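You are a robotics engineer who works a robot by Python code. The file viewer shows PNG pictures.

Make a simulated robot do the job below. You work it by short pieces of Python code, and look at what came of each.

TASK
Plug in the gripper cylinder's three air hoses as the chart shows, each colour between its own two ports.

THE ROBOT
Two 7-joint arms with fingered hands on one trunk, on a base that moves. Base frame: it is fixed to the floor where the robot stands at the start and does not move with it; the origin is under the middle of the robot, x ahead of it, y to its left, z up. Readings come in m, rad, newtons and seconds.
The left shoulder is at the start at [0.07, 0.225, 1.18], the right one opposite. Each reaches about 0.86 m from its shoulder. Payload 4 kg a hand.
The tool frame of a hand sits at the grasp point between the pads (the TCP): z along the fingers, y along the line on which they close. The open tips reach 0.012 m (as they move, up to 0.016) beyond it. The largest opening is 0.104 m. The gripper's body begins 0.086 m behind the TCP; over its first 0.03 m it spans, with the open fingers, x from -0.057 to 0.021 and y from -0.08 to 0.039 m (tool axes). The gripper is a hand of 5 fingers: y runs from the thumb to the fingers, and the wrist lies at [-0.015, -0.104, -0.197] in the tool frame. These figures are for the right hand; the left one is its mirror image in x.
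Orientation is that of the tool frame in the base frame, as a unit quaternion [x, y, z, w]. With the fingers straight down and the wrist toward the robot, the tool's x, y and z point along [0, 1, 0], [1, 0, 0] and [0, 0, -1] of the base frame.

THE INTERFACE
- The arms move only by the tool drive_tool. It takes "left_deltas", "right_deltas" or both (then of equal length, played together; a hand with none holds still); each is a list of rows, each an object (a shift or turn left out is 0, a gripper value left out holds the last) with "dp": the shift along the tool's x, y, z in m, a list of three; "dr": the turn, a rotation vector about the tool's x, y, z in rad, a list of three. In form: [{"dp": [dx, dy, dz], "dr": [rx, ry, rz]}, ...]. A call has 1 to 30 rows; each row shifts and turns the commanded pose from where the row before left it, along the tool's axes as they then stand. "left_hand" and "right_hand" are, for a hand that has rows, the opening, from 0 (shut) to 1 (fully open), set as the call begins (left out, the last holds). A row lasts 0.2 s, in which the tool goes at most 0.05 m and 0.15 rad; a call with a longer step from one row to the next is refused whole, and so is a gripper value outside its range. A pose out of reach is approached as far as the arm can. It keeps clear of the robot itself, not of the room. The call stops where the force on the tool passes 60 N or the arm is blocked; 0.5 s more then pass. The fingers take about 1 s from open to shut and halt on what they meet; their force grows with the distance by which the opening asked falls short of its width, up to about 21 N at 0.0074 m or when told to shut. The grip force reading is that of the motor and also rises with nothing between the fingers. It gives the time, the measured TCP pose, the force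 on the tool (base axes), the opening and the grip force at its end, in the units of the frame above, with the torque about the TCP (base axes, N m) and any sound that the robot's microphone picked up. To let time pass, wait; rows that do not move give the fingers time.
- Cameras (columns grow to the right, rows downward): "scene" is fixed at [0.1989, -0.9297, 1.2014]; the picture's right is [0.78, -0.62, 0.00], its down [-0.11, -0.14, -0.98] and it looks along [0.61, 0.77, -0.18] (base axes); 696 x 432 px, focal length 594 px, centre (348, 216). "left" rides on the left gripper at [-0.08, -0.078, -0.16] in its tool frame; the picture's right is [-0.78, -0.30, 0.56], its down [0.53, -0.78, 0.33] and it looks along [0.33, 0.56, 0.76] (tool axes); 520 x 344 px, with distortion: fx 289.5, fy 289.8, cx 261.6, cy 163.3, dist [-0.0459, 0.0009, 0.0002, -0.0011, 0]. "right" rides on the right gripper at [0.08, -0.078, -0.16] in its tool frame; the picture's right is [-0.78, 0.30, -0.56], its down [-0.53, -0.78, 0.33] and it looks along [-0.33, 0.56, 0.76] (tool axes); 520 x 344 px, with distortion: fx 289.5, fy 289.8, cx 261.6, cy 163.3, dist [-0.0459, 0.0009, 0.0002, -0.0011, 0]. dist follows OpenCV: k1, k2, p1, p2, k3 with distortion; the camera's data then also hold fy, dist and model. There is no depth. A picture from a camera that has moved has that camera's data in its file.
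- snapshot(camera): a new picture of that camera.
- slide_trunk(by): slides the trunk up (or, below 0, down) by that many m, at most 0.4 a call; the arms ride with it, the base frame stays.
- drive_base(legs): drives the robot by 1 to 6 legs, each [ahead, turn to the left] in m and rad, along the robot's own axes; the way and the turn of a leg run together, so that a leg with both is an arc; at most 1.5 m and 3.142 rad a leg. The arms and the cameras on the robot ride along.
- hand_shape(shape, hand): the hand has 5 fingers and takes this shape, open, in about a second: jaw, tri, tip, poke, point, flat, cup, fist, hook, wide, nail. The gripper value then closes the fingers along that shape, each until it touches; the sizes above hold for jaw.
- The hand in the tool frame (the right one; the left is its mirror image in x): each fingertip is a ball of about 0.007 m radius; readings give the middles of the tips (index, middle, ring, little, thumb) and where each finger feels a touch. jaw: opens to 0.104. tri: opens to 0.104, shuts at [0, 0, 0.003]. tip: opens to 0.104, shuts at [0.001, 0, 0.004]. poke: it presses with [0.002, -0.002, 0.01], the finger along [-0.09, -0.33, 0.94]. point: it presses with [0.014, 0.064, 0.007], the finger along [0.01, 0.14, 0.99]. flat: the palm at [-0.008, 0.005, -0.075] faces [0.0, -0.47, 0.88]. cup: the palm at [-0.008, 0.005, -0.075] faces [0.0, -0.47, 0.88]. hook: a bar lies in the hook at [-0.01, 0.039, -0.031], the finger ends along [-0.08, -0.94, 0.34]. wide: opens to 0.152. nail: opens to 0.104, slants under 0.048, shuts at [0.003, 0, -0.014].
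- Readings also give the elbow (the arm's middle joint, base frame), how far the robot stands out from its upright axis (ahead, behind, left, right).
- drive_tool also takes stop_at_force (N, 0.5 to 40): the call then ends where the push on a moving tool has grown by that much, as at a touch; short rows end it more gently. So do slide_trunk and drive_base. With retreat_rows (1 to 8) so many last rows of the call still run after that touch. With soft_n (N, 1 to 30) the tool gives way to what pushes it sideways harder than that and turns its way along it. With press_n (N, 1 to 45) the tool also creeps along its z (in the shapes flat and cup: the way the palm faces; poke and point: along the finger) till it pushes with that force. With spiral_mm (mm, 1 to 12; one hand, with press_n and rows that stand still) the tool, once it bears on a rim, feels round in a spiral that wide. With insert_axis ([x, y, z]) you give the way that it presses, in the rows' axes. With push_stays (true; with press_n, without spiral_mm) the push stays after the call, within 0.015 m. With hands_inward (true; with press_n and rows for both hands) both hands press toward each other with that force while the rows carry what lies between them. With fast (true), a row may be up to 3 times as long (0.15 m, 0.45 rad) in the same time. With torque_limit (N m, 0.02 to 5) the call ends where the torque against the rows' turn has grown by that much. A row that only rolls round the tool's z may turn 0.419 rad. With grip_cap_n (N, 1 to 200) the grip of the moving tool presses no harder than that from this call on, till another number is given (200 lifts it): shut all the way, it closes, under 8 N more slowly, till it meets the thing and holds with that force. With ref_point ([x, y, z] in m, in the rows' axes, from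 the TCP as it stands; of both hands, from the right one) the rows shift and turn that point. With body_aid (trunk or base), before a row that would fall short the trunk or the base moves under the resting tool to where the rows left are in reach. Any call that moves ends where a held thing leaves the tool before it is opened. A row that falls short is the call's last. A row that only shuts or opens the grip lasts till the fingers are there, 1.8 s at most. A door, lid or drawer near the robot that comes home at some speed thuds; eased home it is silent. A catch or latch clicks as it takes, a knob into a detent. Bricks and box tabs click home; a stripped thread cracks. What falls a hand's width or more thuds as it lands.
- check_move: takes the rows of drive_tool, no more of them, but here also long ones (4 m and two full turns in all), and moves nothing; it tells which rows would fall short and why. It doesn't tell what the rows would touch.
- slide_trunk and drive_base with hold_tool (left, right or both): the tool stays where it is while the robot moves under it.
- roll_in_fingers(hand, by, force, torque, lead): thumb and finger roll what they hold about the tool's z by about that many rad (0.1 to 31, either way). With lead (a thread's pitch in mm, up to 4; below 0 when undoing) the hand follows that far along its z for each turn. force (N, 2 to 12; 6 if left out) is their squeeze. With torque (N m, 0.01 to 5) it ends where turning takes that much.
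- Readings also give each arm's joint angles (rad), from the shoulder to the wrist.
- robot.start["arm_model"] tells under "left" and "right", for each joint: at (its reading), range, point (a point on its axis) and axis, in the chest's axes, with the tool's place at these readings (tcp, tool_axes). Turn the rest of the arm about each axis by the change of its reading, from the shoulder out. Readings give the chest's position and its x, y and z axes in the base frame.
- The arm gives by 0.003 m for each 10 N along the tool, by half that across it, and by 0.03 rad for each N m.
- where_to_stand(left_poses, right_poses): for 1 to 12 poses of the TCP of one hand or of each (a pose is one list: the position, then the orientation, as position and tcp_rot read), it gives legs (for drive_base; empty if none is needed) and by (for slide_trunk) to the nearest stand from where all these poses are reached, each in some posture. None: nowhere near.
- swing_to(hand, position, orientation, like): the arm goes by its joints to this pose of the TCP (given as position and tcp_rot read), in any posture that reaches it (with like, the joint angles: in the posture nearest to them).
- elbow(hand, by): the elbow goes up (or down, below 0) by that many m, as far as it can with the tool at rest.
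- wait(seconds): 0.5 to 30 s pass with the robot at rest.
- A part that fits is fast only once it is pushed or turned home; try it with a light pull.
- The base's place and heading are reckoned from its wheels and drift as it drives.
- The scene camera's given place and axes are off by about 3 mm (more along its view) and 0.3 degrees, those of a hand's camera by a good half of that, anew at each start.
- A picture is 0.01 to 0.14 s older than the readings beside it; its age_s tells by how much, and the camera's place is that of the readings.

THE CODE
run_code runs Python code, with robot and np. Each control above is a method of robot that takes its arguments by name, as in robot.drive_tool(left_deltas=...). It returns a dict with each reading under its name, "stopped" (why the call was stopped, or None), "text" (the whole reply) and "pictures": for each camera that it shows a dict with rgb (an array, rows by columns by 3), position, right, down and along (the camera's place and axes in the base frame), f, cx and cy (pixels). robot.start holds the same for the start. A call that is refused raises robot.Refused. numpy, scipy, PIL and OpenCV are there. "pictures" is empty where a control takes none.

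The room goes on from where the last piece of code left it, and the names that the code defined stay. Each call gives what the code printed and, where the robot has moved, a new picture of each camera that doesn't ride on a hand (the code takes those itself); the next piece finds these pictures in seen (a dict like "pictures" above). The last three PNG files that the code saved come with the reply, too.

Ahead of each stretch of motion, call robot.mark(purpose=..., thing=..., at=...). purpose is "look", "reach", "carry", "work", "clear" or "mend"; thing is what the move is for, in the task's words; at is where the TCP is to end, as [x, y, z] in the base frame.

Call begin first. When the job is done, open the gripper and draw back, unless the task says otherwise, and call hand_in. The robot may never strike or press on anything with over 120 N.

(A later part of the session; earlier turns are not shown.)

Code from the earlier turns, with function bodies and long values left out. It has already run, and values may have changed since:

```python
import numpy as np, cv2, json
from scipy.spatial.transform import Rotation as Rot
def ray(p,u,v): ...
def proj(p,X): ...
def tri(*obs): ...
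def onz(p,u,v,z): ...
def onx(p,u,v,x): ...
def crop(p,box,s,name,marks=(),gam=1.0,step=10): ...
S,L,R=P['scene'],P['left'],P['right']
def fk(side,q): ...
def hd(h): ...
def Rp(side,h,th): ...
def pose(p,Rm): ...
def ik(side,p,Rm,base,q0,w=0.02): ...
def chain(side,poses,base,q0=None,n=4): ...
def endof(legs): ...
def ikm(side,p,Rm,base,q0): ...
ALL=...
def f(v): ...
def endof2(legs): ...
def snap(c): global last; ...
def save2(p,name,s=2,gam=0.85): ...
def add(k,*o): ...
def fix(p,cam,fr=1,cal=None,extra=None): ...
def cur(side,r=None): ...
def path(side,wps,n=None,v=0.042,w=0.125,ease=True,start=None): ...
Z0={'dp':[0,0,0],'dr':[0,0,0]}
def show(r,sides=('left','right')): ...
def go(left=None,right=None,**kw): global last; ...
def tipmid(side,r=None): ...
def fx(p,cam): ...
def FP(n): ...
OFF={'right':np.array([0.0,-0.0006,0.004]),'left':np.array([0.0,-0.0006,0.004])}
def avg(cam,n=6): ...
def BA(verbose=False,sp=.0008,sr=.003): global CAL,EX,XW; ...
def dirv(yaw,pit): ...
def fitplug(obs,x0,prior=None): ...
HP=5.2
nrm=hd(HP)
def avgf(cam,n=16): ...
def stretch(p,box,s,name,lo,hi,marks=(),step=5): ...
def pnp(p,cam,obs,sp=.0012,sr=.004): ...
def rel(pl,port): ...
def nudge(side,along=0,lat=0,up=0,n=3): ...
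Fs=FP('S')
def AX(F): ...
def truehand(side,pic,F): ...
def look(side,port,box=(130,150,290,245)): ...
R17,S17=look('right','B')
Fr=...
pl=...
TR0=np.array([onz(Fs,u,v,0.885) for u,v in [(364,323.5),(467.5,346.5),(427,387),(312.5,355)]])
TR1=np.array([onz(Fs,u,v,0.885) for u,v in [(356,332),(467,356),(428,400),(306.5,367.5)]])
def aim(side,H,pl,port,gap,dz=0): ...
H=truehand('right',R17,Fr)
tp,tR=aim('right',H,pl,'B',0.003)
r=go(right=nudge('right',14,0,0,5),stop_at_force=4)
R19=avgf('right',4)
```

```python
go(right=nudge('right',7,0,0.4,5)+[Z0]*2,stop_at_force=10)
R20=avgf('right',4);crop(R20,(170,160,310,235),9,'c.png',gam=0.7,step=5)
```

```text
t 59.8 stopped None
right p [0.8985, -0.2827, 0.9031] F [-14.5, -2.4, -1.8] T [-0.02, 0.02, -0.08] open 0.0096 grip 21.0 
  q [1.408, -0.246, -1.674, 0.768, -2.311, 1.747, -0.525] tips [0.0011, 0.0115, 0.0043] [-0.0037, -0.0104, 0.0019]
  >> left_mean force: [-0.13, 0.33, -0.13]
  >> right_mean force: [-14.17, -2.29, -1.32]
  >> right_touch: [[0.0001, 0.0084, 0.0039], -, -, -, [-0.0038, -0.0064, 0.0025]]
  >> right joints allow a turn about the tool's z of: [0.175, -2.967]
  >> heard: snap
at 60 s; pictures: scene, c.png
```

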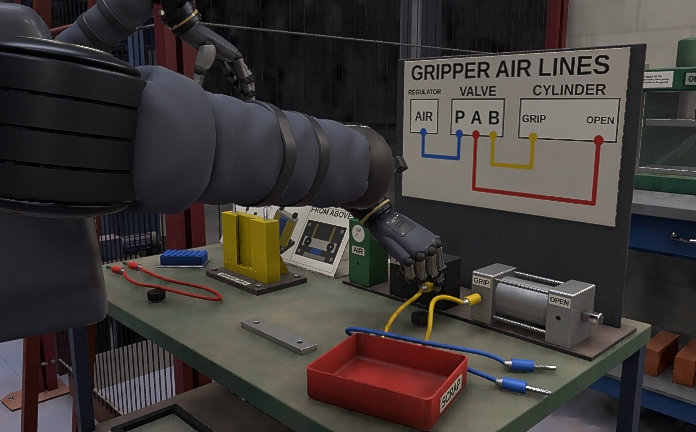

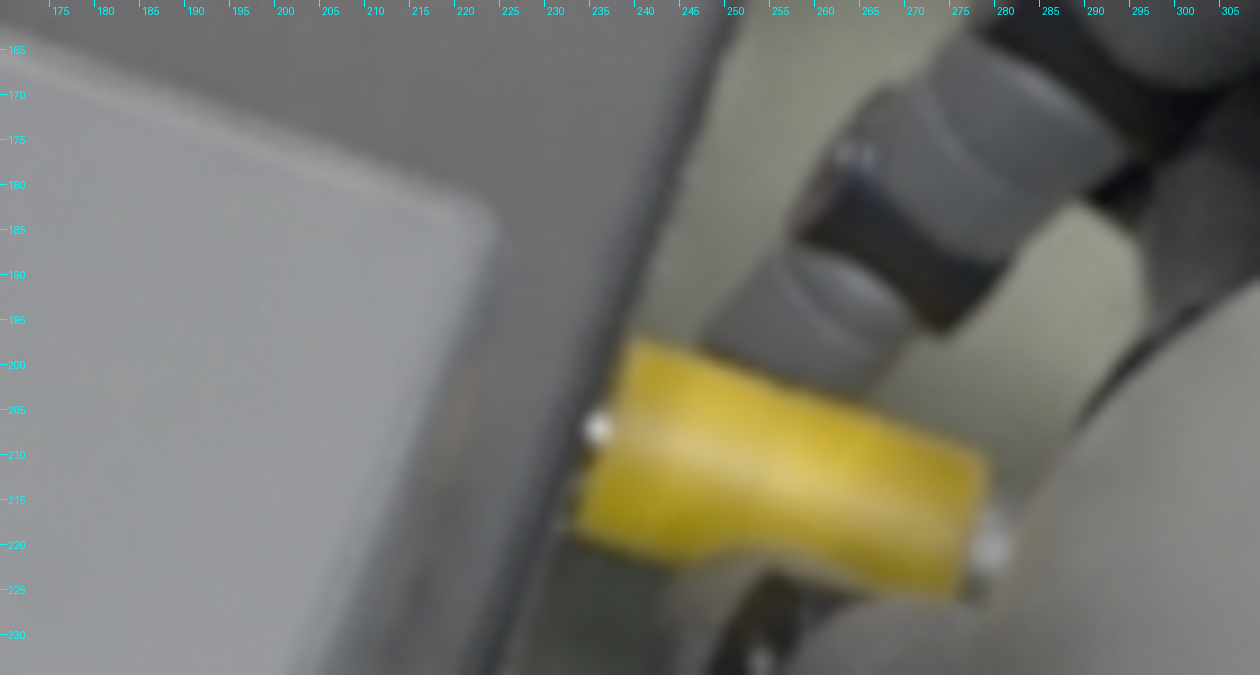

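```python
go(right=nudge('right',3,0.3,0.3,3)+[Z0]*2,stop_at_force=7)
R21=avgf('right',4);crop(R21,(200,170,310,235),9,'a.png',gam=0.7,step=5)
go(right=nudge('right',-11,0,0.5,5)+[Z0]*2,stop_at_force=24)
R22=avgf('right',4);crop(R22,(200,170,310,235),9,'b.png',gam=0.7,step=5);save2(R22,'c.png')
```

```text
t 61.0 stopped None
right p [0.8986, -0.2824, 0.9035] F [-16.3, -2.7, -1.3] T [0.02, 0.05, -0.15] open 0.0096 grip 21.5 
  q [1.408, -0.253, -1.674, 0.749, -2.309, 1.74, -0.534] tips [0.0011, 0.0115, 0.0043] [-0.0052, -0.0102, 0.0022]
  >> left_mean force: [0.48, 0.38, -0.16]
  >> right_mean force: [-16.4, -1.78, -1.32]
  >> right_touch: [[0.0005, 0.0075, 0.0038], -, -, -, [-0.005, -0.0058, 0.002]]
  >> right joints allow a turn about the tool's z of: [0.175, -2.967]
t 62.6 stopped None
right p [0.8965, -0.284, 0.9022] F [2.6, 0.8, -1.9] T [0.04, 0.01, 0.01] open 0.0095 grip 20.6 
  q [1.412, -0.227, -1.674, 0.81, -2.309, 1.761, -0.504] tips [0.0007, 0.0112, 0.0038] [-0.0034, -0.0122, 0.0022]
  >> left_mean force: [0.11, -0.22, -0.09]
  >> right_mean force: [2.05, 0.9, -1.58]
  >> right_touch: [[0.0003, 0.0084, 0.0041], -, -, -, [-0.0029, -0.0071, 0.0017]]
  >> right joints allow a turn about the tool's z of: [0.349, -2.967]
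at 63 s; pictures: scene, a.png, b.png, c.png
```

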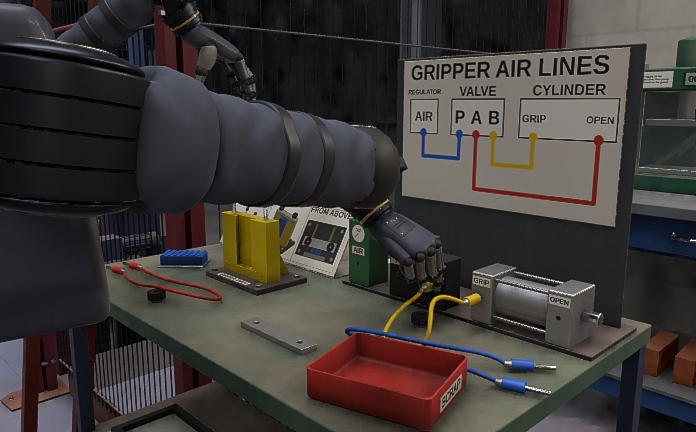

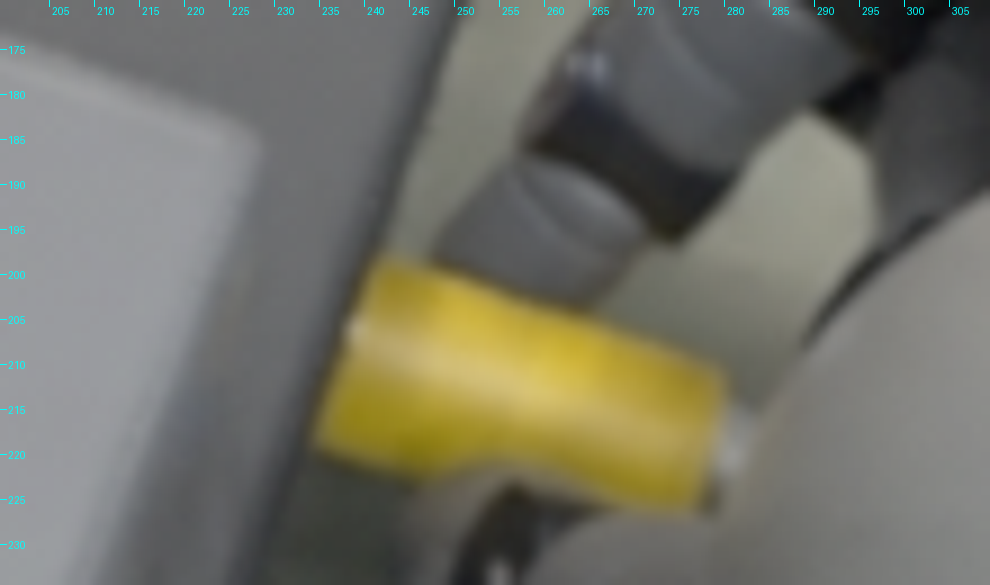

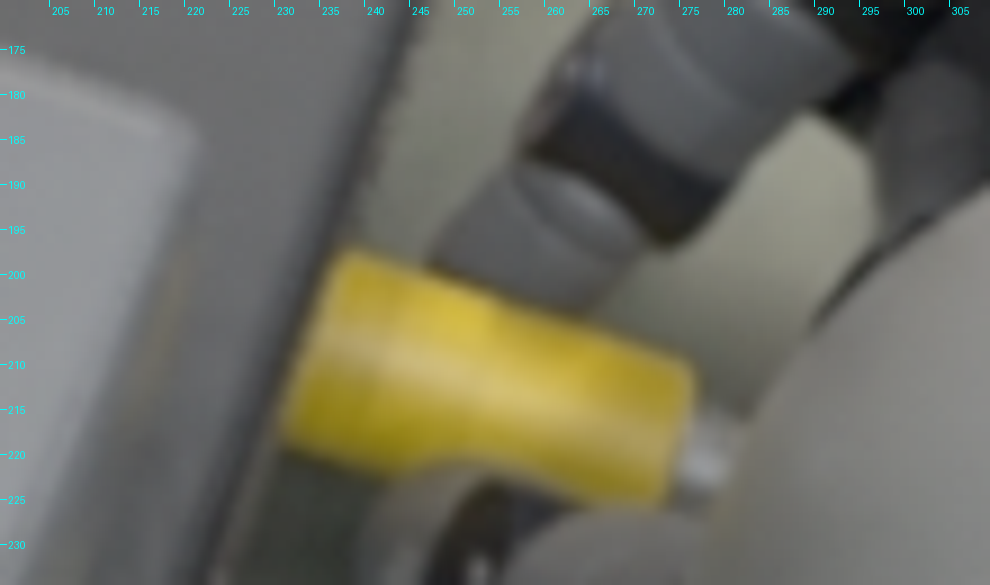

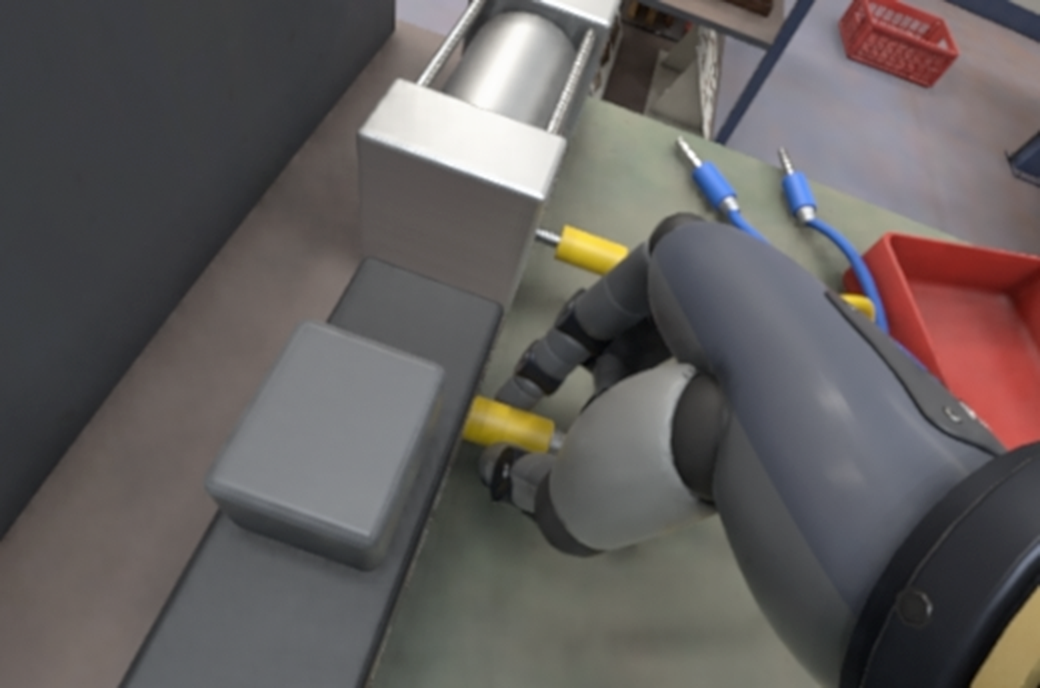

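```python
go(right=nudge('right',-3,0,0,2)+[Z0]*2)
R22=avgf('right',2);crop(R22,(200,170,310,235),9,'b.png',gam=0.7,step=5)
robot.mark(purpose='clear',thing='yellow hose plug in B',at=[0.885,-0.29,0.935])
go(right=nudge('right',1,0,0,1)+[Z0],right_hand=0.27)
p,Rm=cur('right');Rins=Rp('right',HP,22)
OFF['right']=np.array([0.001,-0.0007,0.003])
t=XW['GRIP']-nrm*0.029-Rins@OFF['right']
robot.mark(purpose='mend',thing='yellow hose plug in GRIP',at=list(map(float,t)))
go(right=path('right',[(p+[-0.004,0,0.022],Rins),((p+t)/2+[-0.003,0,0.034],Rins),(t+[0,0,0.022],Rins),(t,Rins)],v=0.016))
R23=avgf('right',3);S23=avgf('scene',3);F=fx(R23,'right');crop(R23,(170,160,310,260),8,'a.png',gam=0.7,step=5,marks=[proj(F,XW['GRIP']-nrm*s) for s in (0,.0095,.0375)]);crop(S23,(400,260,510,335),10,'c.png',gam=0.7)
```

```text
t 63.5 stopped None
right p [0.8955, -0.2832, 0.9031] F [7.9, 1.9, -0.8] T [0.06, 0.01, 0.02] open 0.0095 grip 20.9 
  q [1.412, -0.22, -1.674, 0.829, -2.313, 1.766, -0.494] tips [0.0007, 0.0112, 0.0038] [-0.0028, -0.0121, 0.0018]
  >> left_mean force: [-0.4, -0.37, -0.2]
  >> right_mean force: [8.08, 2.85, -0.11]
  >> right_touch: [[0.0016, 0.0072, 0.0039], -, -, -, [-0.0019, -0.0069, 0.0017]]
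  >> right joints allow a turn about the tool's z of: [0.349, -2.967]
t 66.4 stopped None
right p [0.893, -0.2839, 0.9032] F [0.3, 0.1, 1.0] T [-0.02, 0.01, 0.01] open 0.0254 grip 0.0 
  q [1.412, -0.22, -1.676, 0.833, -2.311, 1.766, -0.492] tips [0.0003, 0.0211, 0.0046] [0.0006, -0.0226, 0.0029]
  >> right joints allow a turn about the tool's z of: [0.349, -2.967]
t 69.0 stopped None
right p [0.8866, -0.3728, 0.8998] F [0.0, 1.0, 1.2] T [-0.03, 0.0, -0.01] open 0.0254 grip 0.1 
  q [1.435, 0.087, -1.688, 1.19, -2.288, 1.778, -0.471] tips [0.0003, 0.0211, 0.0046] [0.0006, -0.0226, 0.0029]
  >> right joints allow a turn about the tool's z of: [4.189, -2.967]
at 69 s; pictures: scene, b.png, a.png, c.png
```

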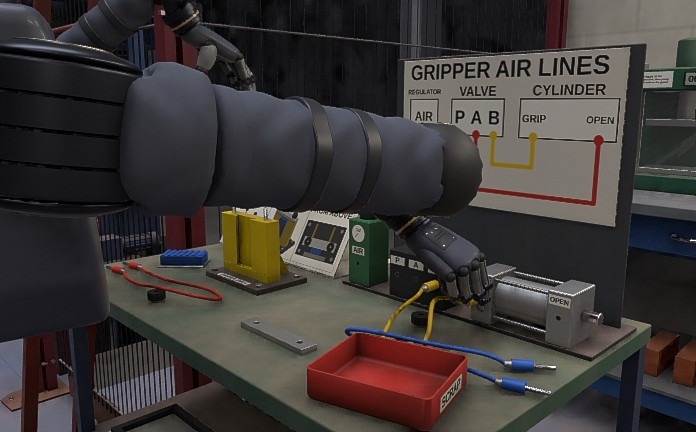

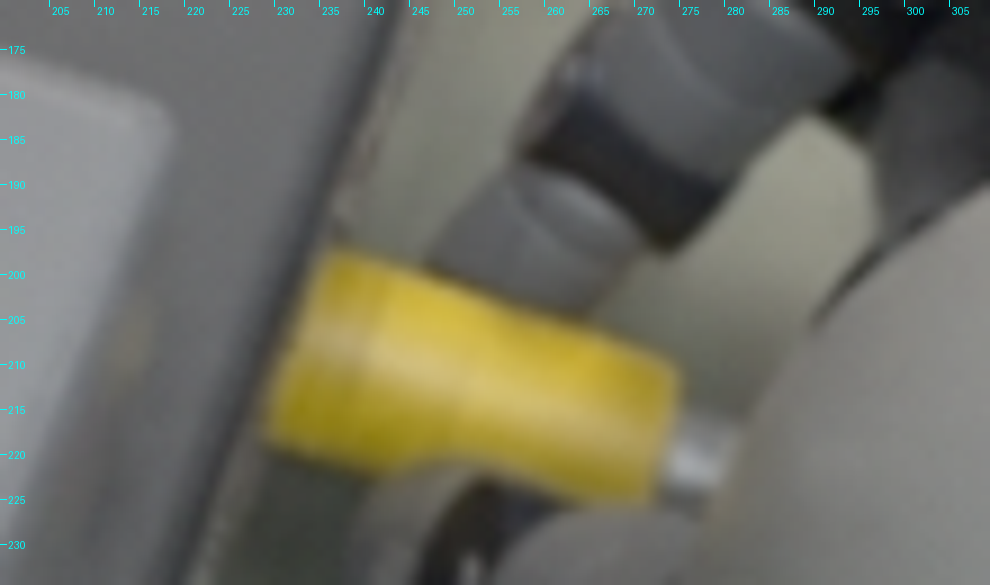

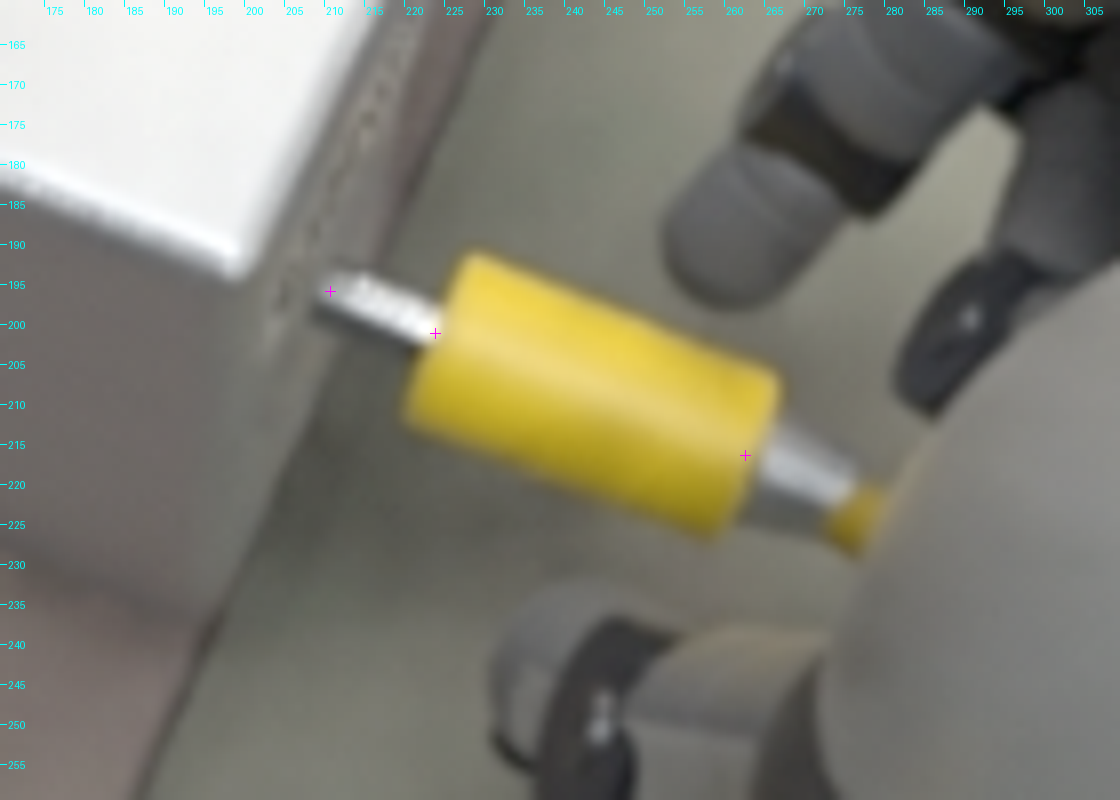

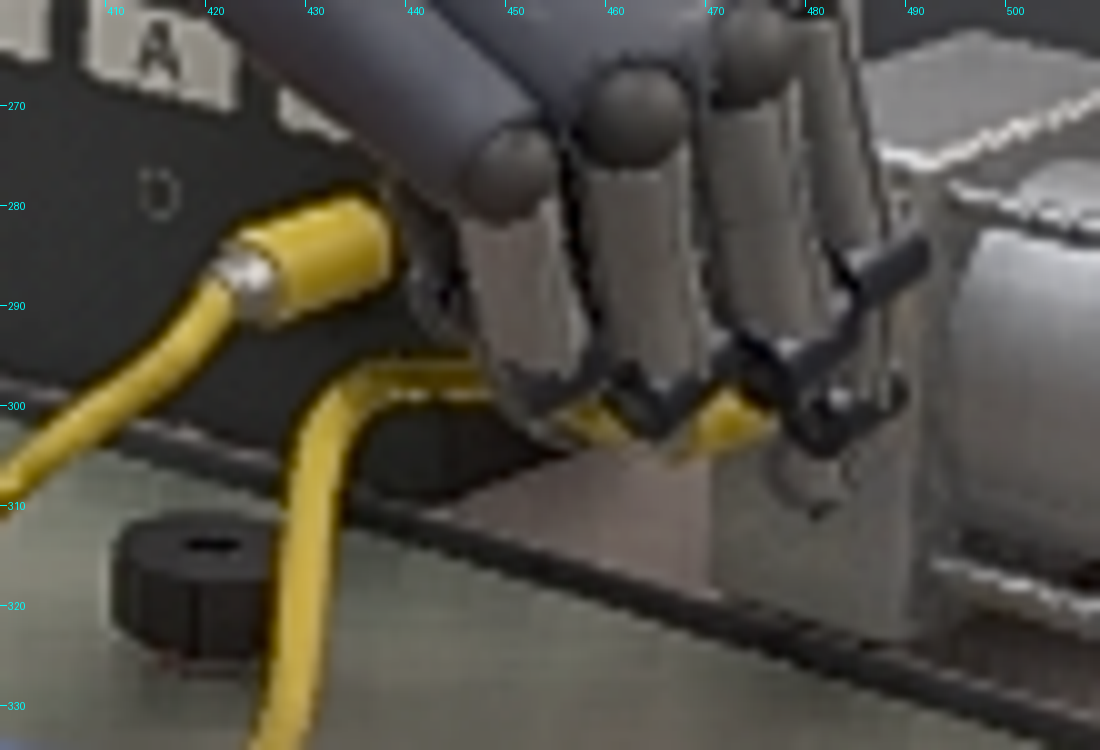

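```python
go(right=nudge('right',1.0,0,2.5,1)+[Z0]*3,right_hand=0.0)
robot.mark(purpose='work',thing='yellow hose plug into GRIP',at=list(map(float,XW['GRIP']-nrm*0.017)))
go(right=nudge('right',21,0,0,10)+[Z0]*2,stop_at_force=25)
R24=avgf('right',3);crop(R24,(200,170,310,235),9,'b.png',gam=0.7,step=5)
```

```text
t 70.2 stopped None
right p [0.8878, -0.3749, 0.9046] F [0.4, -0.8, 0.4] T [0.01, -0.01, -0.02] open 0.0086 grip 20.9 
  q [1.44, 0.089, -1.686, 1.19, -2.285, 1.782, -0.475] tips [0.0011, 0.0101, 0.0039] [-0.0005, -0.013, 0.0032]
  >> left_mean force: [0.22, 0.22, 0.15]
  >> right_mean force: [-0.38, -0.43, 0.29]
  >> right_touch: [[0.0015, 0.0056, 0.0042], -, -, -, [0.0006, -0.0088, 0.0032]]
  >> right joints allow a turn about the tool's z of: [4.189, -2.967]
t 72.7 stopped None
right p [0.9021, -0.373, 0.9035] F [-16.5, -4.0, -0.2] T [-0.02, 0.09, -0.11] open 0.0075 grip 21.5 
  q [1.443, 0.044, -1.689, 1.08, -2.279, 1.745, -0.531] tips [0.0011, 0.0101, 0.0039] [-0.0022, -0.0126, 0.0021]
  >> left_mean force: [0.39, 0.08, 0.29]
  >> right_mean force: [-15.79, -3.87, -0.28]
  >> right_touch: [[0.0, 0.0073, 0.0051], -, -, -, [-0.0034, -0.0077, 0.0029]]
  >> right joints allow a turn about the tool's z of: [0.873, -2.967]
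  >> heard: snap
at 73 s; pictures: scene, b.png
```

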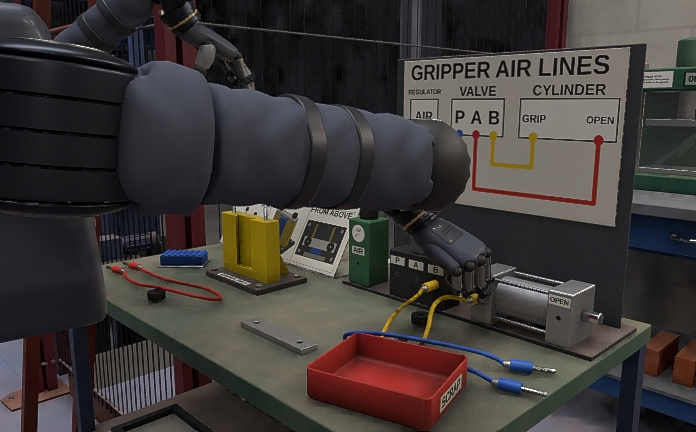

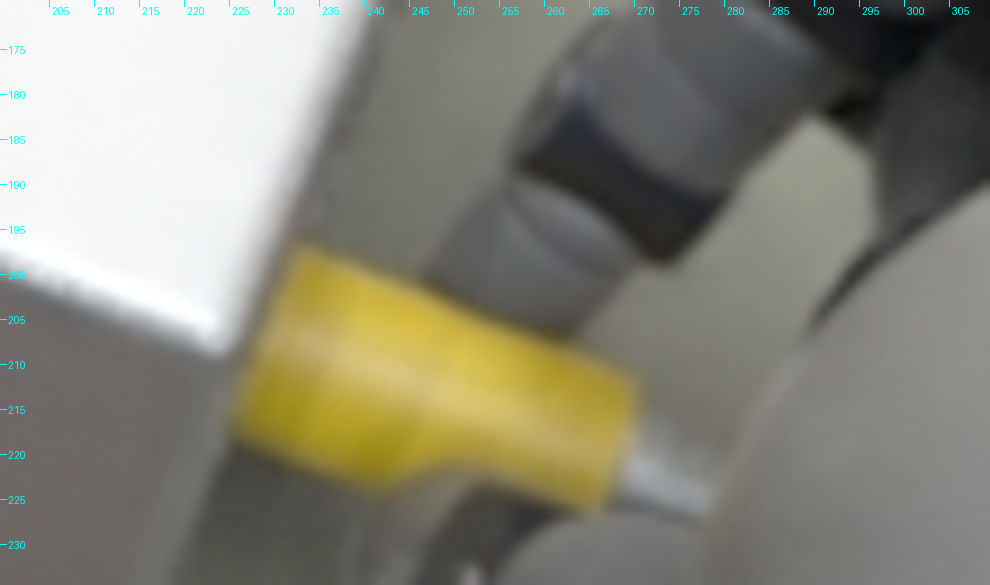

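```python
go(right=nudge('right',-12,-1.2,0,5)+[Z0]*2,stop_at_force=27)
R25=avgf('right',2);crop(R25,(200,170,310,235),9,'b.png',gam=0.7,step=5)
robot.mark(purpose='clear',thing='yellow hose plug in GRIP',at=[0.66,-0.68,1.28])
go(right=nudge('right',1,0,0,1)+[Z0],right_hand=0.27)
p,Rm=cur('right')
rows=path('right',[(p+[-0.006,0,0.035],Rm),([0.80,-0.42,1.07],Rp('right',45,12))],v=0.04)
go(right=rows)
R26=avgf('right',3);save2(R26,'a.png');S26=avgf('scene',3);crop(S26,(290,260,600,432),4,'c.png',gam=0.7)
```

```text
t 74.3 stopped None
right p [0.8981, -0.3737, 0.9045] F [0.8, 0.3, -0.6] T [0.01, 0.01, 0.05] open 0.007 grip 21.3 
  q [1.443, 0.07, -1.689, 1.136, -2.285, 1.754, -0.503] tips [0.0011, 0.0101, 0.0039] [0.0009, -0.0133, 0.0031]
  >> left_mean force: [0.34, -0.03, 0.04]
  >> right_mean force: [1.31, -0.74, 0.35]
  >> right_touch: [[0.0015, 0.0064, 0.0053], -, -, -, [-0.0004, -0.0093, 0.0035]]
  >> right joints allow a turn about the tool's z of: [4.189, -2.967]
t 76.0 stopped None
right p [0.8984, -0.3742, 0.9046] F [0.3, 0.1, -0.2] T [-0.02, 0.02, 0.0] open 0.0299 grip 0.0 
  q [1.443, 0.068, -1.689, 1.131, -2.285, 1.754, -0.506] tips [0.0007, 0.0212, 0.0035] [0.0008, -0.022, 0.0028]
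  >> right joints allow a turn about the tool's z of: [1.745, -2.967]
t 78.2 stopped None
right p [0.7982, -0.4196, 1.0718] F [-1.0, -0.4, -0.4] T [-0.02, 0.0, 0.02] open 0.0299 grip 0.1 
  q [1.777, 0.539, -1.567, 1.864, -2.032, 1.752, -1.08] tips [0.0007, 0.0212, 0.0035] [0.0008, -0.022, 0.0028]
  >> right joints allow a turn about the tool's z of: [4.712, -1.571]
at 78 s; pictures: scene, b.png, a.png, c.png
```

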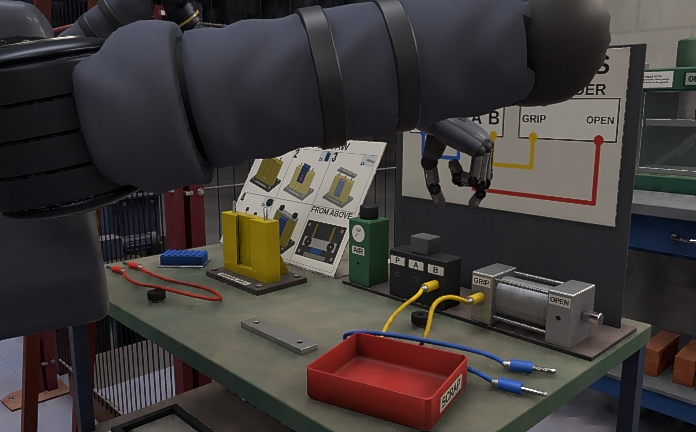

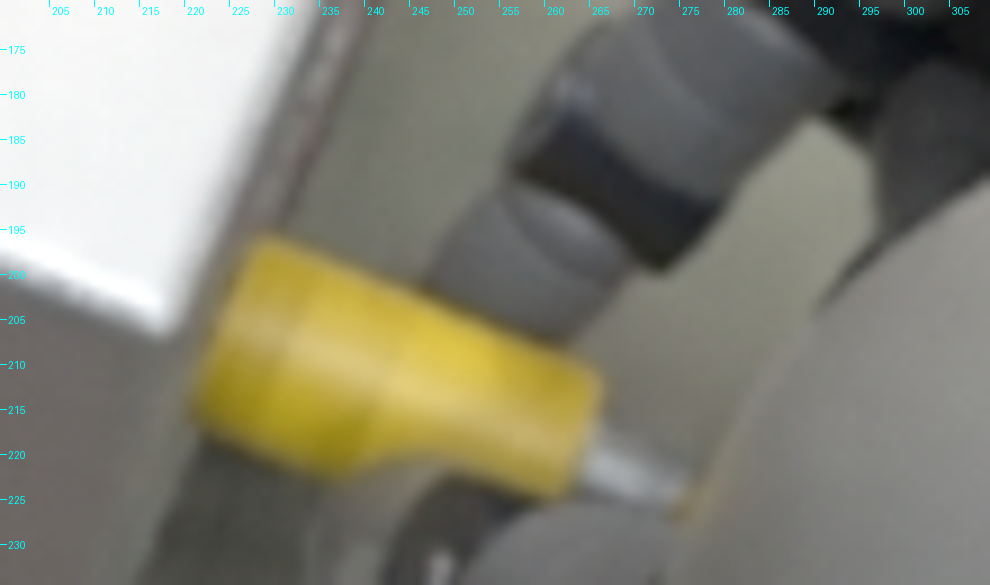

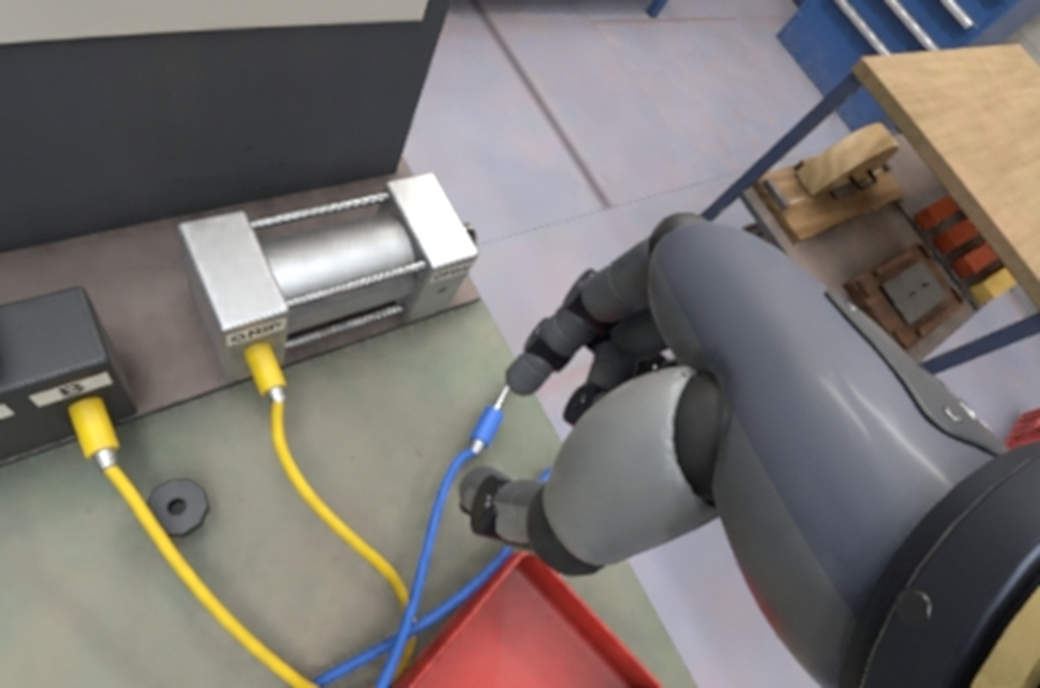

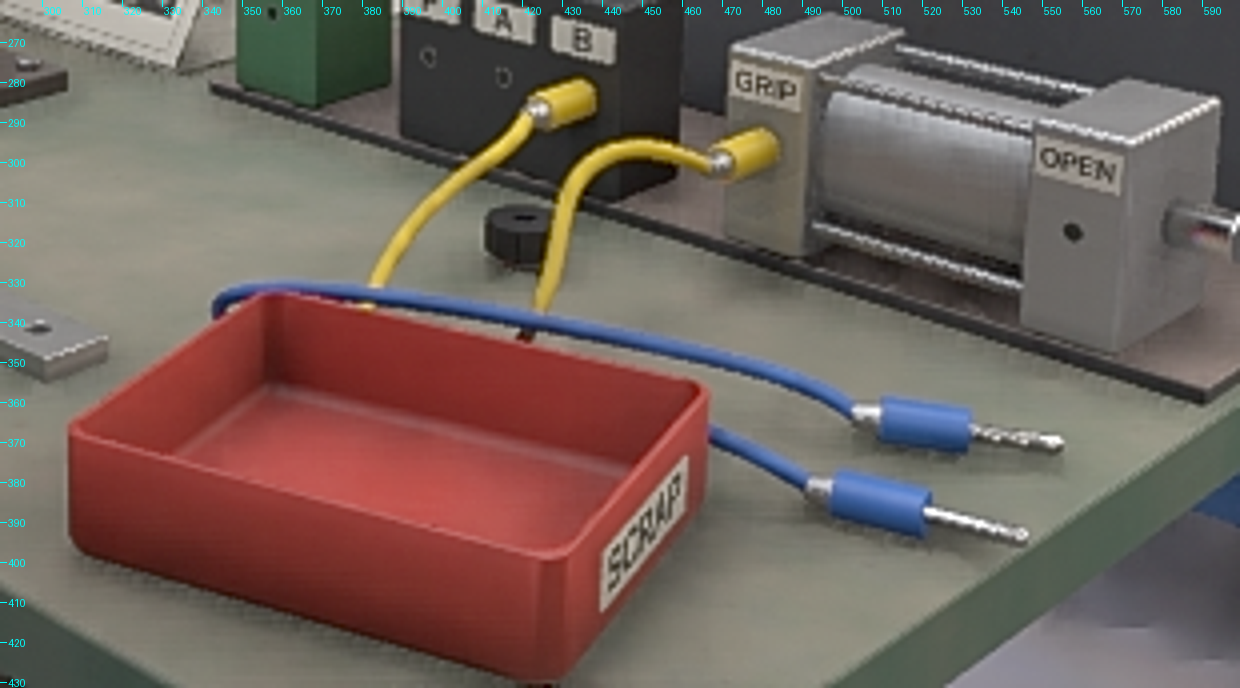

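```python
crop(S26,(485,350,565,405),14,'a.png',step=5)
for n,(a,b) in {'b1':((555.3,370.3),(509.5,363.5)),'b2':((546.3,393.5),(498,382.3))}.items():
    t=onz(Fs,*a,0.8575);r_=onz(Fs,*b,0.8575);d=t-r_;print(n,t,r_,np.linalg.norm(d),np.degrees(np.arctan2(d[1],d[0])))
print('edge',onz(Fs,600,368,0.85),onz(Fs,500,431,0.85))
BASE=(0.2396,-0.2863,-2.58,1.18)
for base in [BASE,(0.2396,-0.2863,-8,1.18),(0.2396,-0.2863,-12,1.18),(0.2396,-0.2863,-8,1.13)]:
    T=[('left','b1',[0.845,-0.495,0.862],Rp('left',-58,18),[1.3,0,-1.5,.9,-2.5,1.3,-1.2]),('left','b2',[0.785,-0.515,0.862],Rp('left',-75,18),[1.3,0,-1.5,.9,-2.5,1.3,-1.2])]+ALL[2:5]+[ALL[7],('right','r1',[0.66,-0.08,0.862],Rp('right',100,16),[1,0,-1.2,1.5,-2.5,1.2,-2.1])]
    print(base,' '.join('%s:%.2f(j%d)%s'%(n,o[2],o[3]+1,'' if o[1]<0.002 else '!') for s,n,p,Rm,q0 in T for o in [ikm(s,p,Rm,base,np.array(q0))]))
```

```text
b1 [ 0.8595 -0.5408  0.8575] [ 0.8302 -0.4915  0.8575] 0.05738102939158332 -59.353074918561354
b2 [ 0.7957 -0.5692  0.8575] [ 0.7744 -0.5154  0.8575] 0.05784169146944255 -68.38262596207906
edge [ 0.9265 -0.5655  0.85  ] [ 0.6961 -0.5782  0.85  ]
(0.2396, -0.2863, -2.58, 1.18) b1:0.08(j2) b2:0.19(j2) AIR:0.37(j6) A:0.33(j6) r2:-0.37(j3)! OPEN:0.48(j6) r1:0.27(j2)
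(0.2396, -0.2863, -8, 1.18) b1:0.23(j2) b2:0.30(j2) AIR:0.35(j6) A:0.34(j6) r2:0.50(j6) OPEN:0.49(j6) r1:0.19(j2)
(0.2396, -0.2863, -12, 1.18) b1:0.32(j2) b2:0.38(j2) AIR:0.33(j6) A:0.34(j6) r2:0.35(j6) OPEN:0.42(j2) r1:0.13(j2)
(0.2396, -0.2863, -8, 1.13) b1:0.25(j2) b2:0.32(j2) AIR:0.33(j6) A:0.32(j6) r2:0.48(j6) OPEN:0.46(j6) r1:0.19(j2)
at 78 s; pictures: a.png
```

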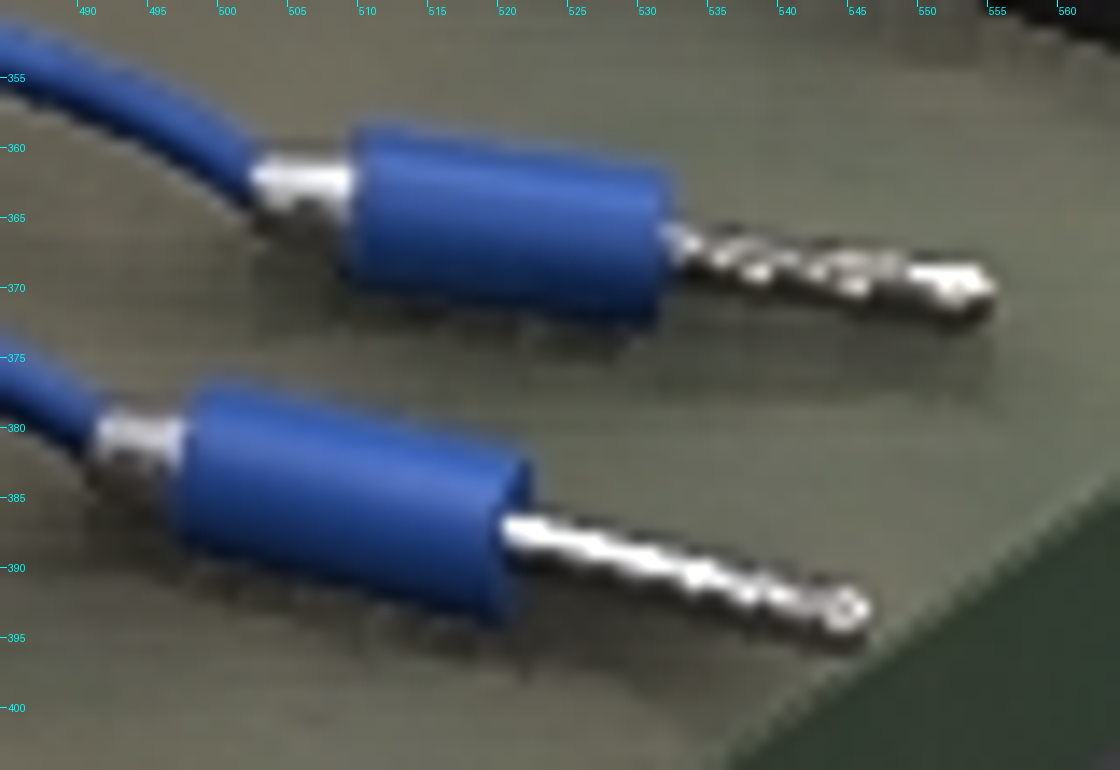

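```python
gb1=np.array([0.8595,-0.5408,0.8575])-0.049*hd(-59.4)
robot.mark(purpose='reach',thing='blue hose plug',at=list(map(float,gb1)))
last=robot.hand_shape(shape='tip',hand='left');show(last,['left'])
Rb1=Rp('left',-59.4,18)
lrows=path('left',[([0.76,-0.18,1.15],Rp('left',-78,8)),(gb1+[-0.012,0.05,0.13],Rb1),(gb1+[0,0,0.055],Rb1)])
rrows=path('right',[([0.72,-0.60,1.19],Rp('right',70,8)),([0.65,-0.70,1.27],Rp('right',85,5))])
print(len(lrows),len(rrows))
c=robot.check_move(left_deltas=lrows+path('left',[(gb1,Rb1)],start=(gb1+[0,0,0.055],Rb1),n=2,ease=False),right_deltas=rrows+[Z0]*(len(lrows)+2-len(rrows)));print(c['text'])
```

```text
t 79.1 stopped None
left p [0.7203, 0.0806, 1.1996] F [0.4, 0.5, 0.0] T [0.01, 0.0, 0.0] open 0.0978 grip 0.2 
  q [1.758, 1.347, -1.051, 1.916, -1.639, 1.67, -2.602] tips [0.0001, 0.0582, 0.0024] [-0.0005, -0.0592, 0.0026]
19 11
every row is in reach
left fingertips at the last pose, as now bent (base frame): [[0.885, -0.469, 0.855], [0.82, -0.482, 0.895], [0.809, -0.468, 0.899], [0.8, -0.458, 0.902], [0.784, -0.529, 0.855]]
right fingertips at the last pose, as now bent (base frame): [[0.672, -0.702, 1.265], [0.645, -0.713, 1.315], [0.641, -0.73, 1.323], [0.638, -0.742, 1.326], [0.628, -0.698, 1.266]]
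at 79 s; pictures: scene
```

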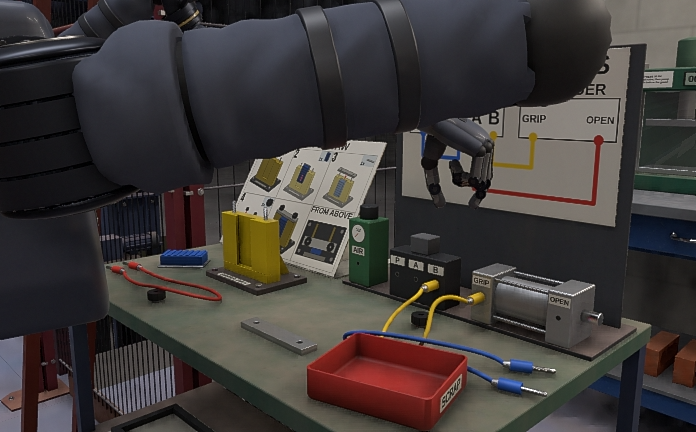

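```python
go(left=lrows,right=rrows,left_hand=0.28)
L4=avgf('left',3);R27=avgf('right',3);S27=avgf('scene',3)
F=fx(L4,'left');mk=[proj(F,x) for x in (gb1+0.049*hd(-59.4),gb1+0.019*hd(-59.4),XW['OPEN'],XW['plateR'],XW['cylc2'],XW['cylc4'])];print(np.array(mk))
crop(L4,(0,0,520,344),2,'a.png',marks=mk,step=50);crop(L4,(240,190,360,270),9,'b.png',marks=mk,step=5);save2(R27,'c.png')
```

```text
t 85.5 stopped None
left p [0.8344, -0.4983, 0.9115] F [0.8, -0.1, -0.3] T [-0.03, 0.02, 0.01] open 0.0276 grip 0.0 
  q [1.396, -0.288, -1.63, 1.011, -2.419, 1.45, -1.068] tips [-0.0001, 0.0212, 0.0044] [0.0, -0.0222, 0.0028]
right p [0.6516, -0.7009, 1.271] F [-0.5, 0.4, 0.6] T [-0.01, -0.01, 0.01] open 0.0299 grip 0.2 
  q [2.155, 1.339, -1.269, 1.803, -1.491, 1.789, -2.578] tips [0.0007, 0.0212, 0.0035] [0.0008, -0.022, 0.0028]
  >> left joints allow a turn about the tool's z of: [1.745, -0.175]
  >> right joints allow a turn about the tool's z of: [1.571, -0.349]
[[341.0278 212.075 ]
 [306.5693 226.7714]
 [291.434  110.0191]
 [355.0553 134.7073]
 [305.1517  72.3481]
 [309.5589  13.2107]]
at 85 s; pictures: scene, a.png, b.png, c.png
```

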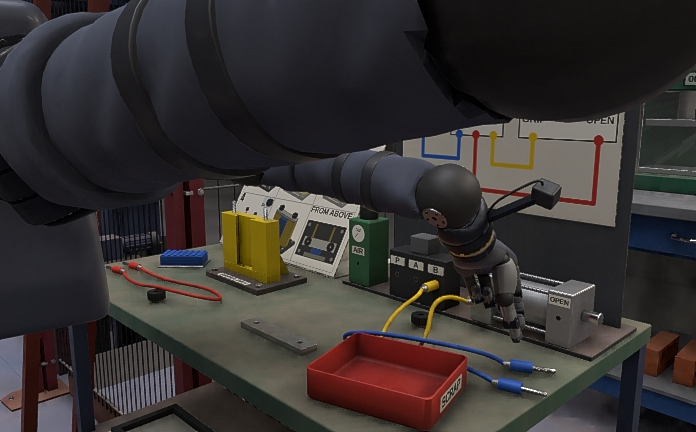

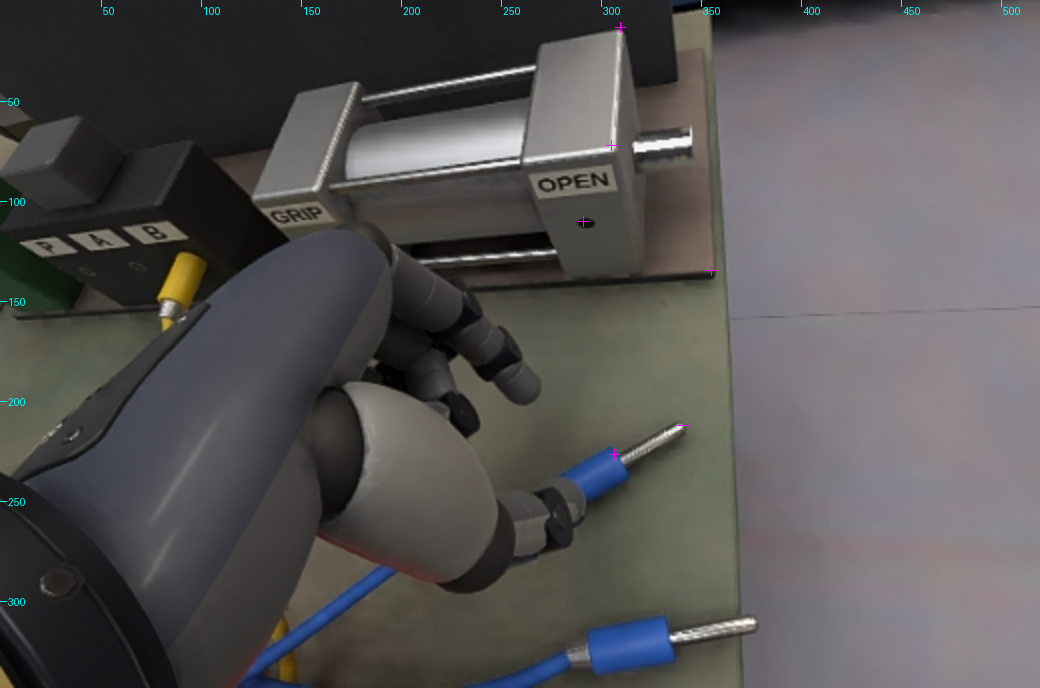

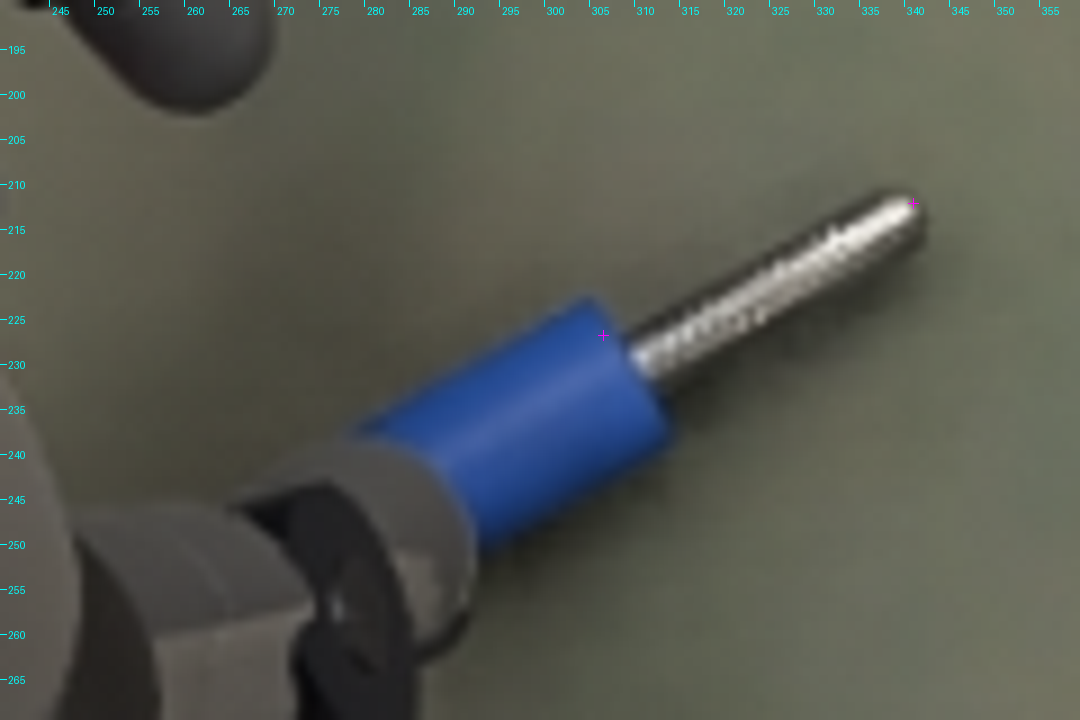

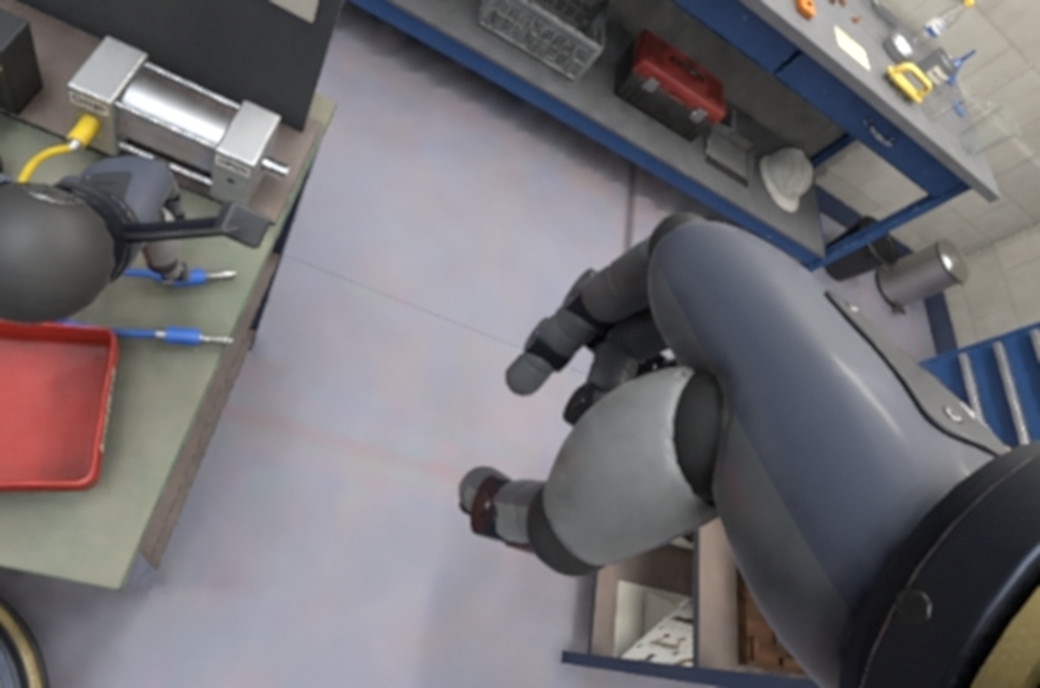

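```python
crop(L4,(270,60,370,145),9,'a.png',step=5,gam=0.8);crop(L4,(25,115,110,170),11,'b.png',gam=0.6,step=5)
Fl=pnp(L4,'left',[('OPEN',292.5,111.0,.4),('plateR',356.8,136,1),('cylc2',307,74,1.5),('P',43.5,135.6,.5),('A',68.3,132.8,.5)])
pb=fitplug([(Fl,0,342.3,212.5,.5,.3),(Fl,.03,309.8,230.3,.7,.3),(Fs,0,555.3,370.3,.7,.4),(Fs,.03,531.8,366.6,1,.4),(Fs,.058,509.6,364.1,1,.4),(Fs,.067,502.6,363,1,.5)],[0.86,-0.54,0.857,-59,0])
print(pb[:3]-0.048*dirv(*pb[3:]))
```

```text
pnp [-0.0006 -0.0005  0.0003  0.0015 -0.0014 -0.0001] res [ 0.2  0.1 -0.6 -0.3 -0.4 -0.4 -0.  -0.3  0.1  0.2]
tip [ 0.8603 -0.5408  0.8574] yaw -52.9 pitch -2.1 res [ 0.3  0.1 -0.3 -0.   0.5  0.3 -0.3 -0.9 -0.3  0.4 -0.4  0. ]
[ 0.8313 -0.5026  0.8591]
at 85 s; pictures: a.png, b.png
```

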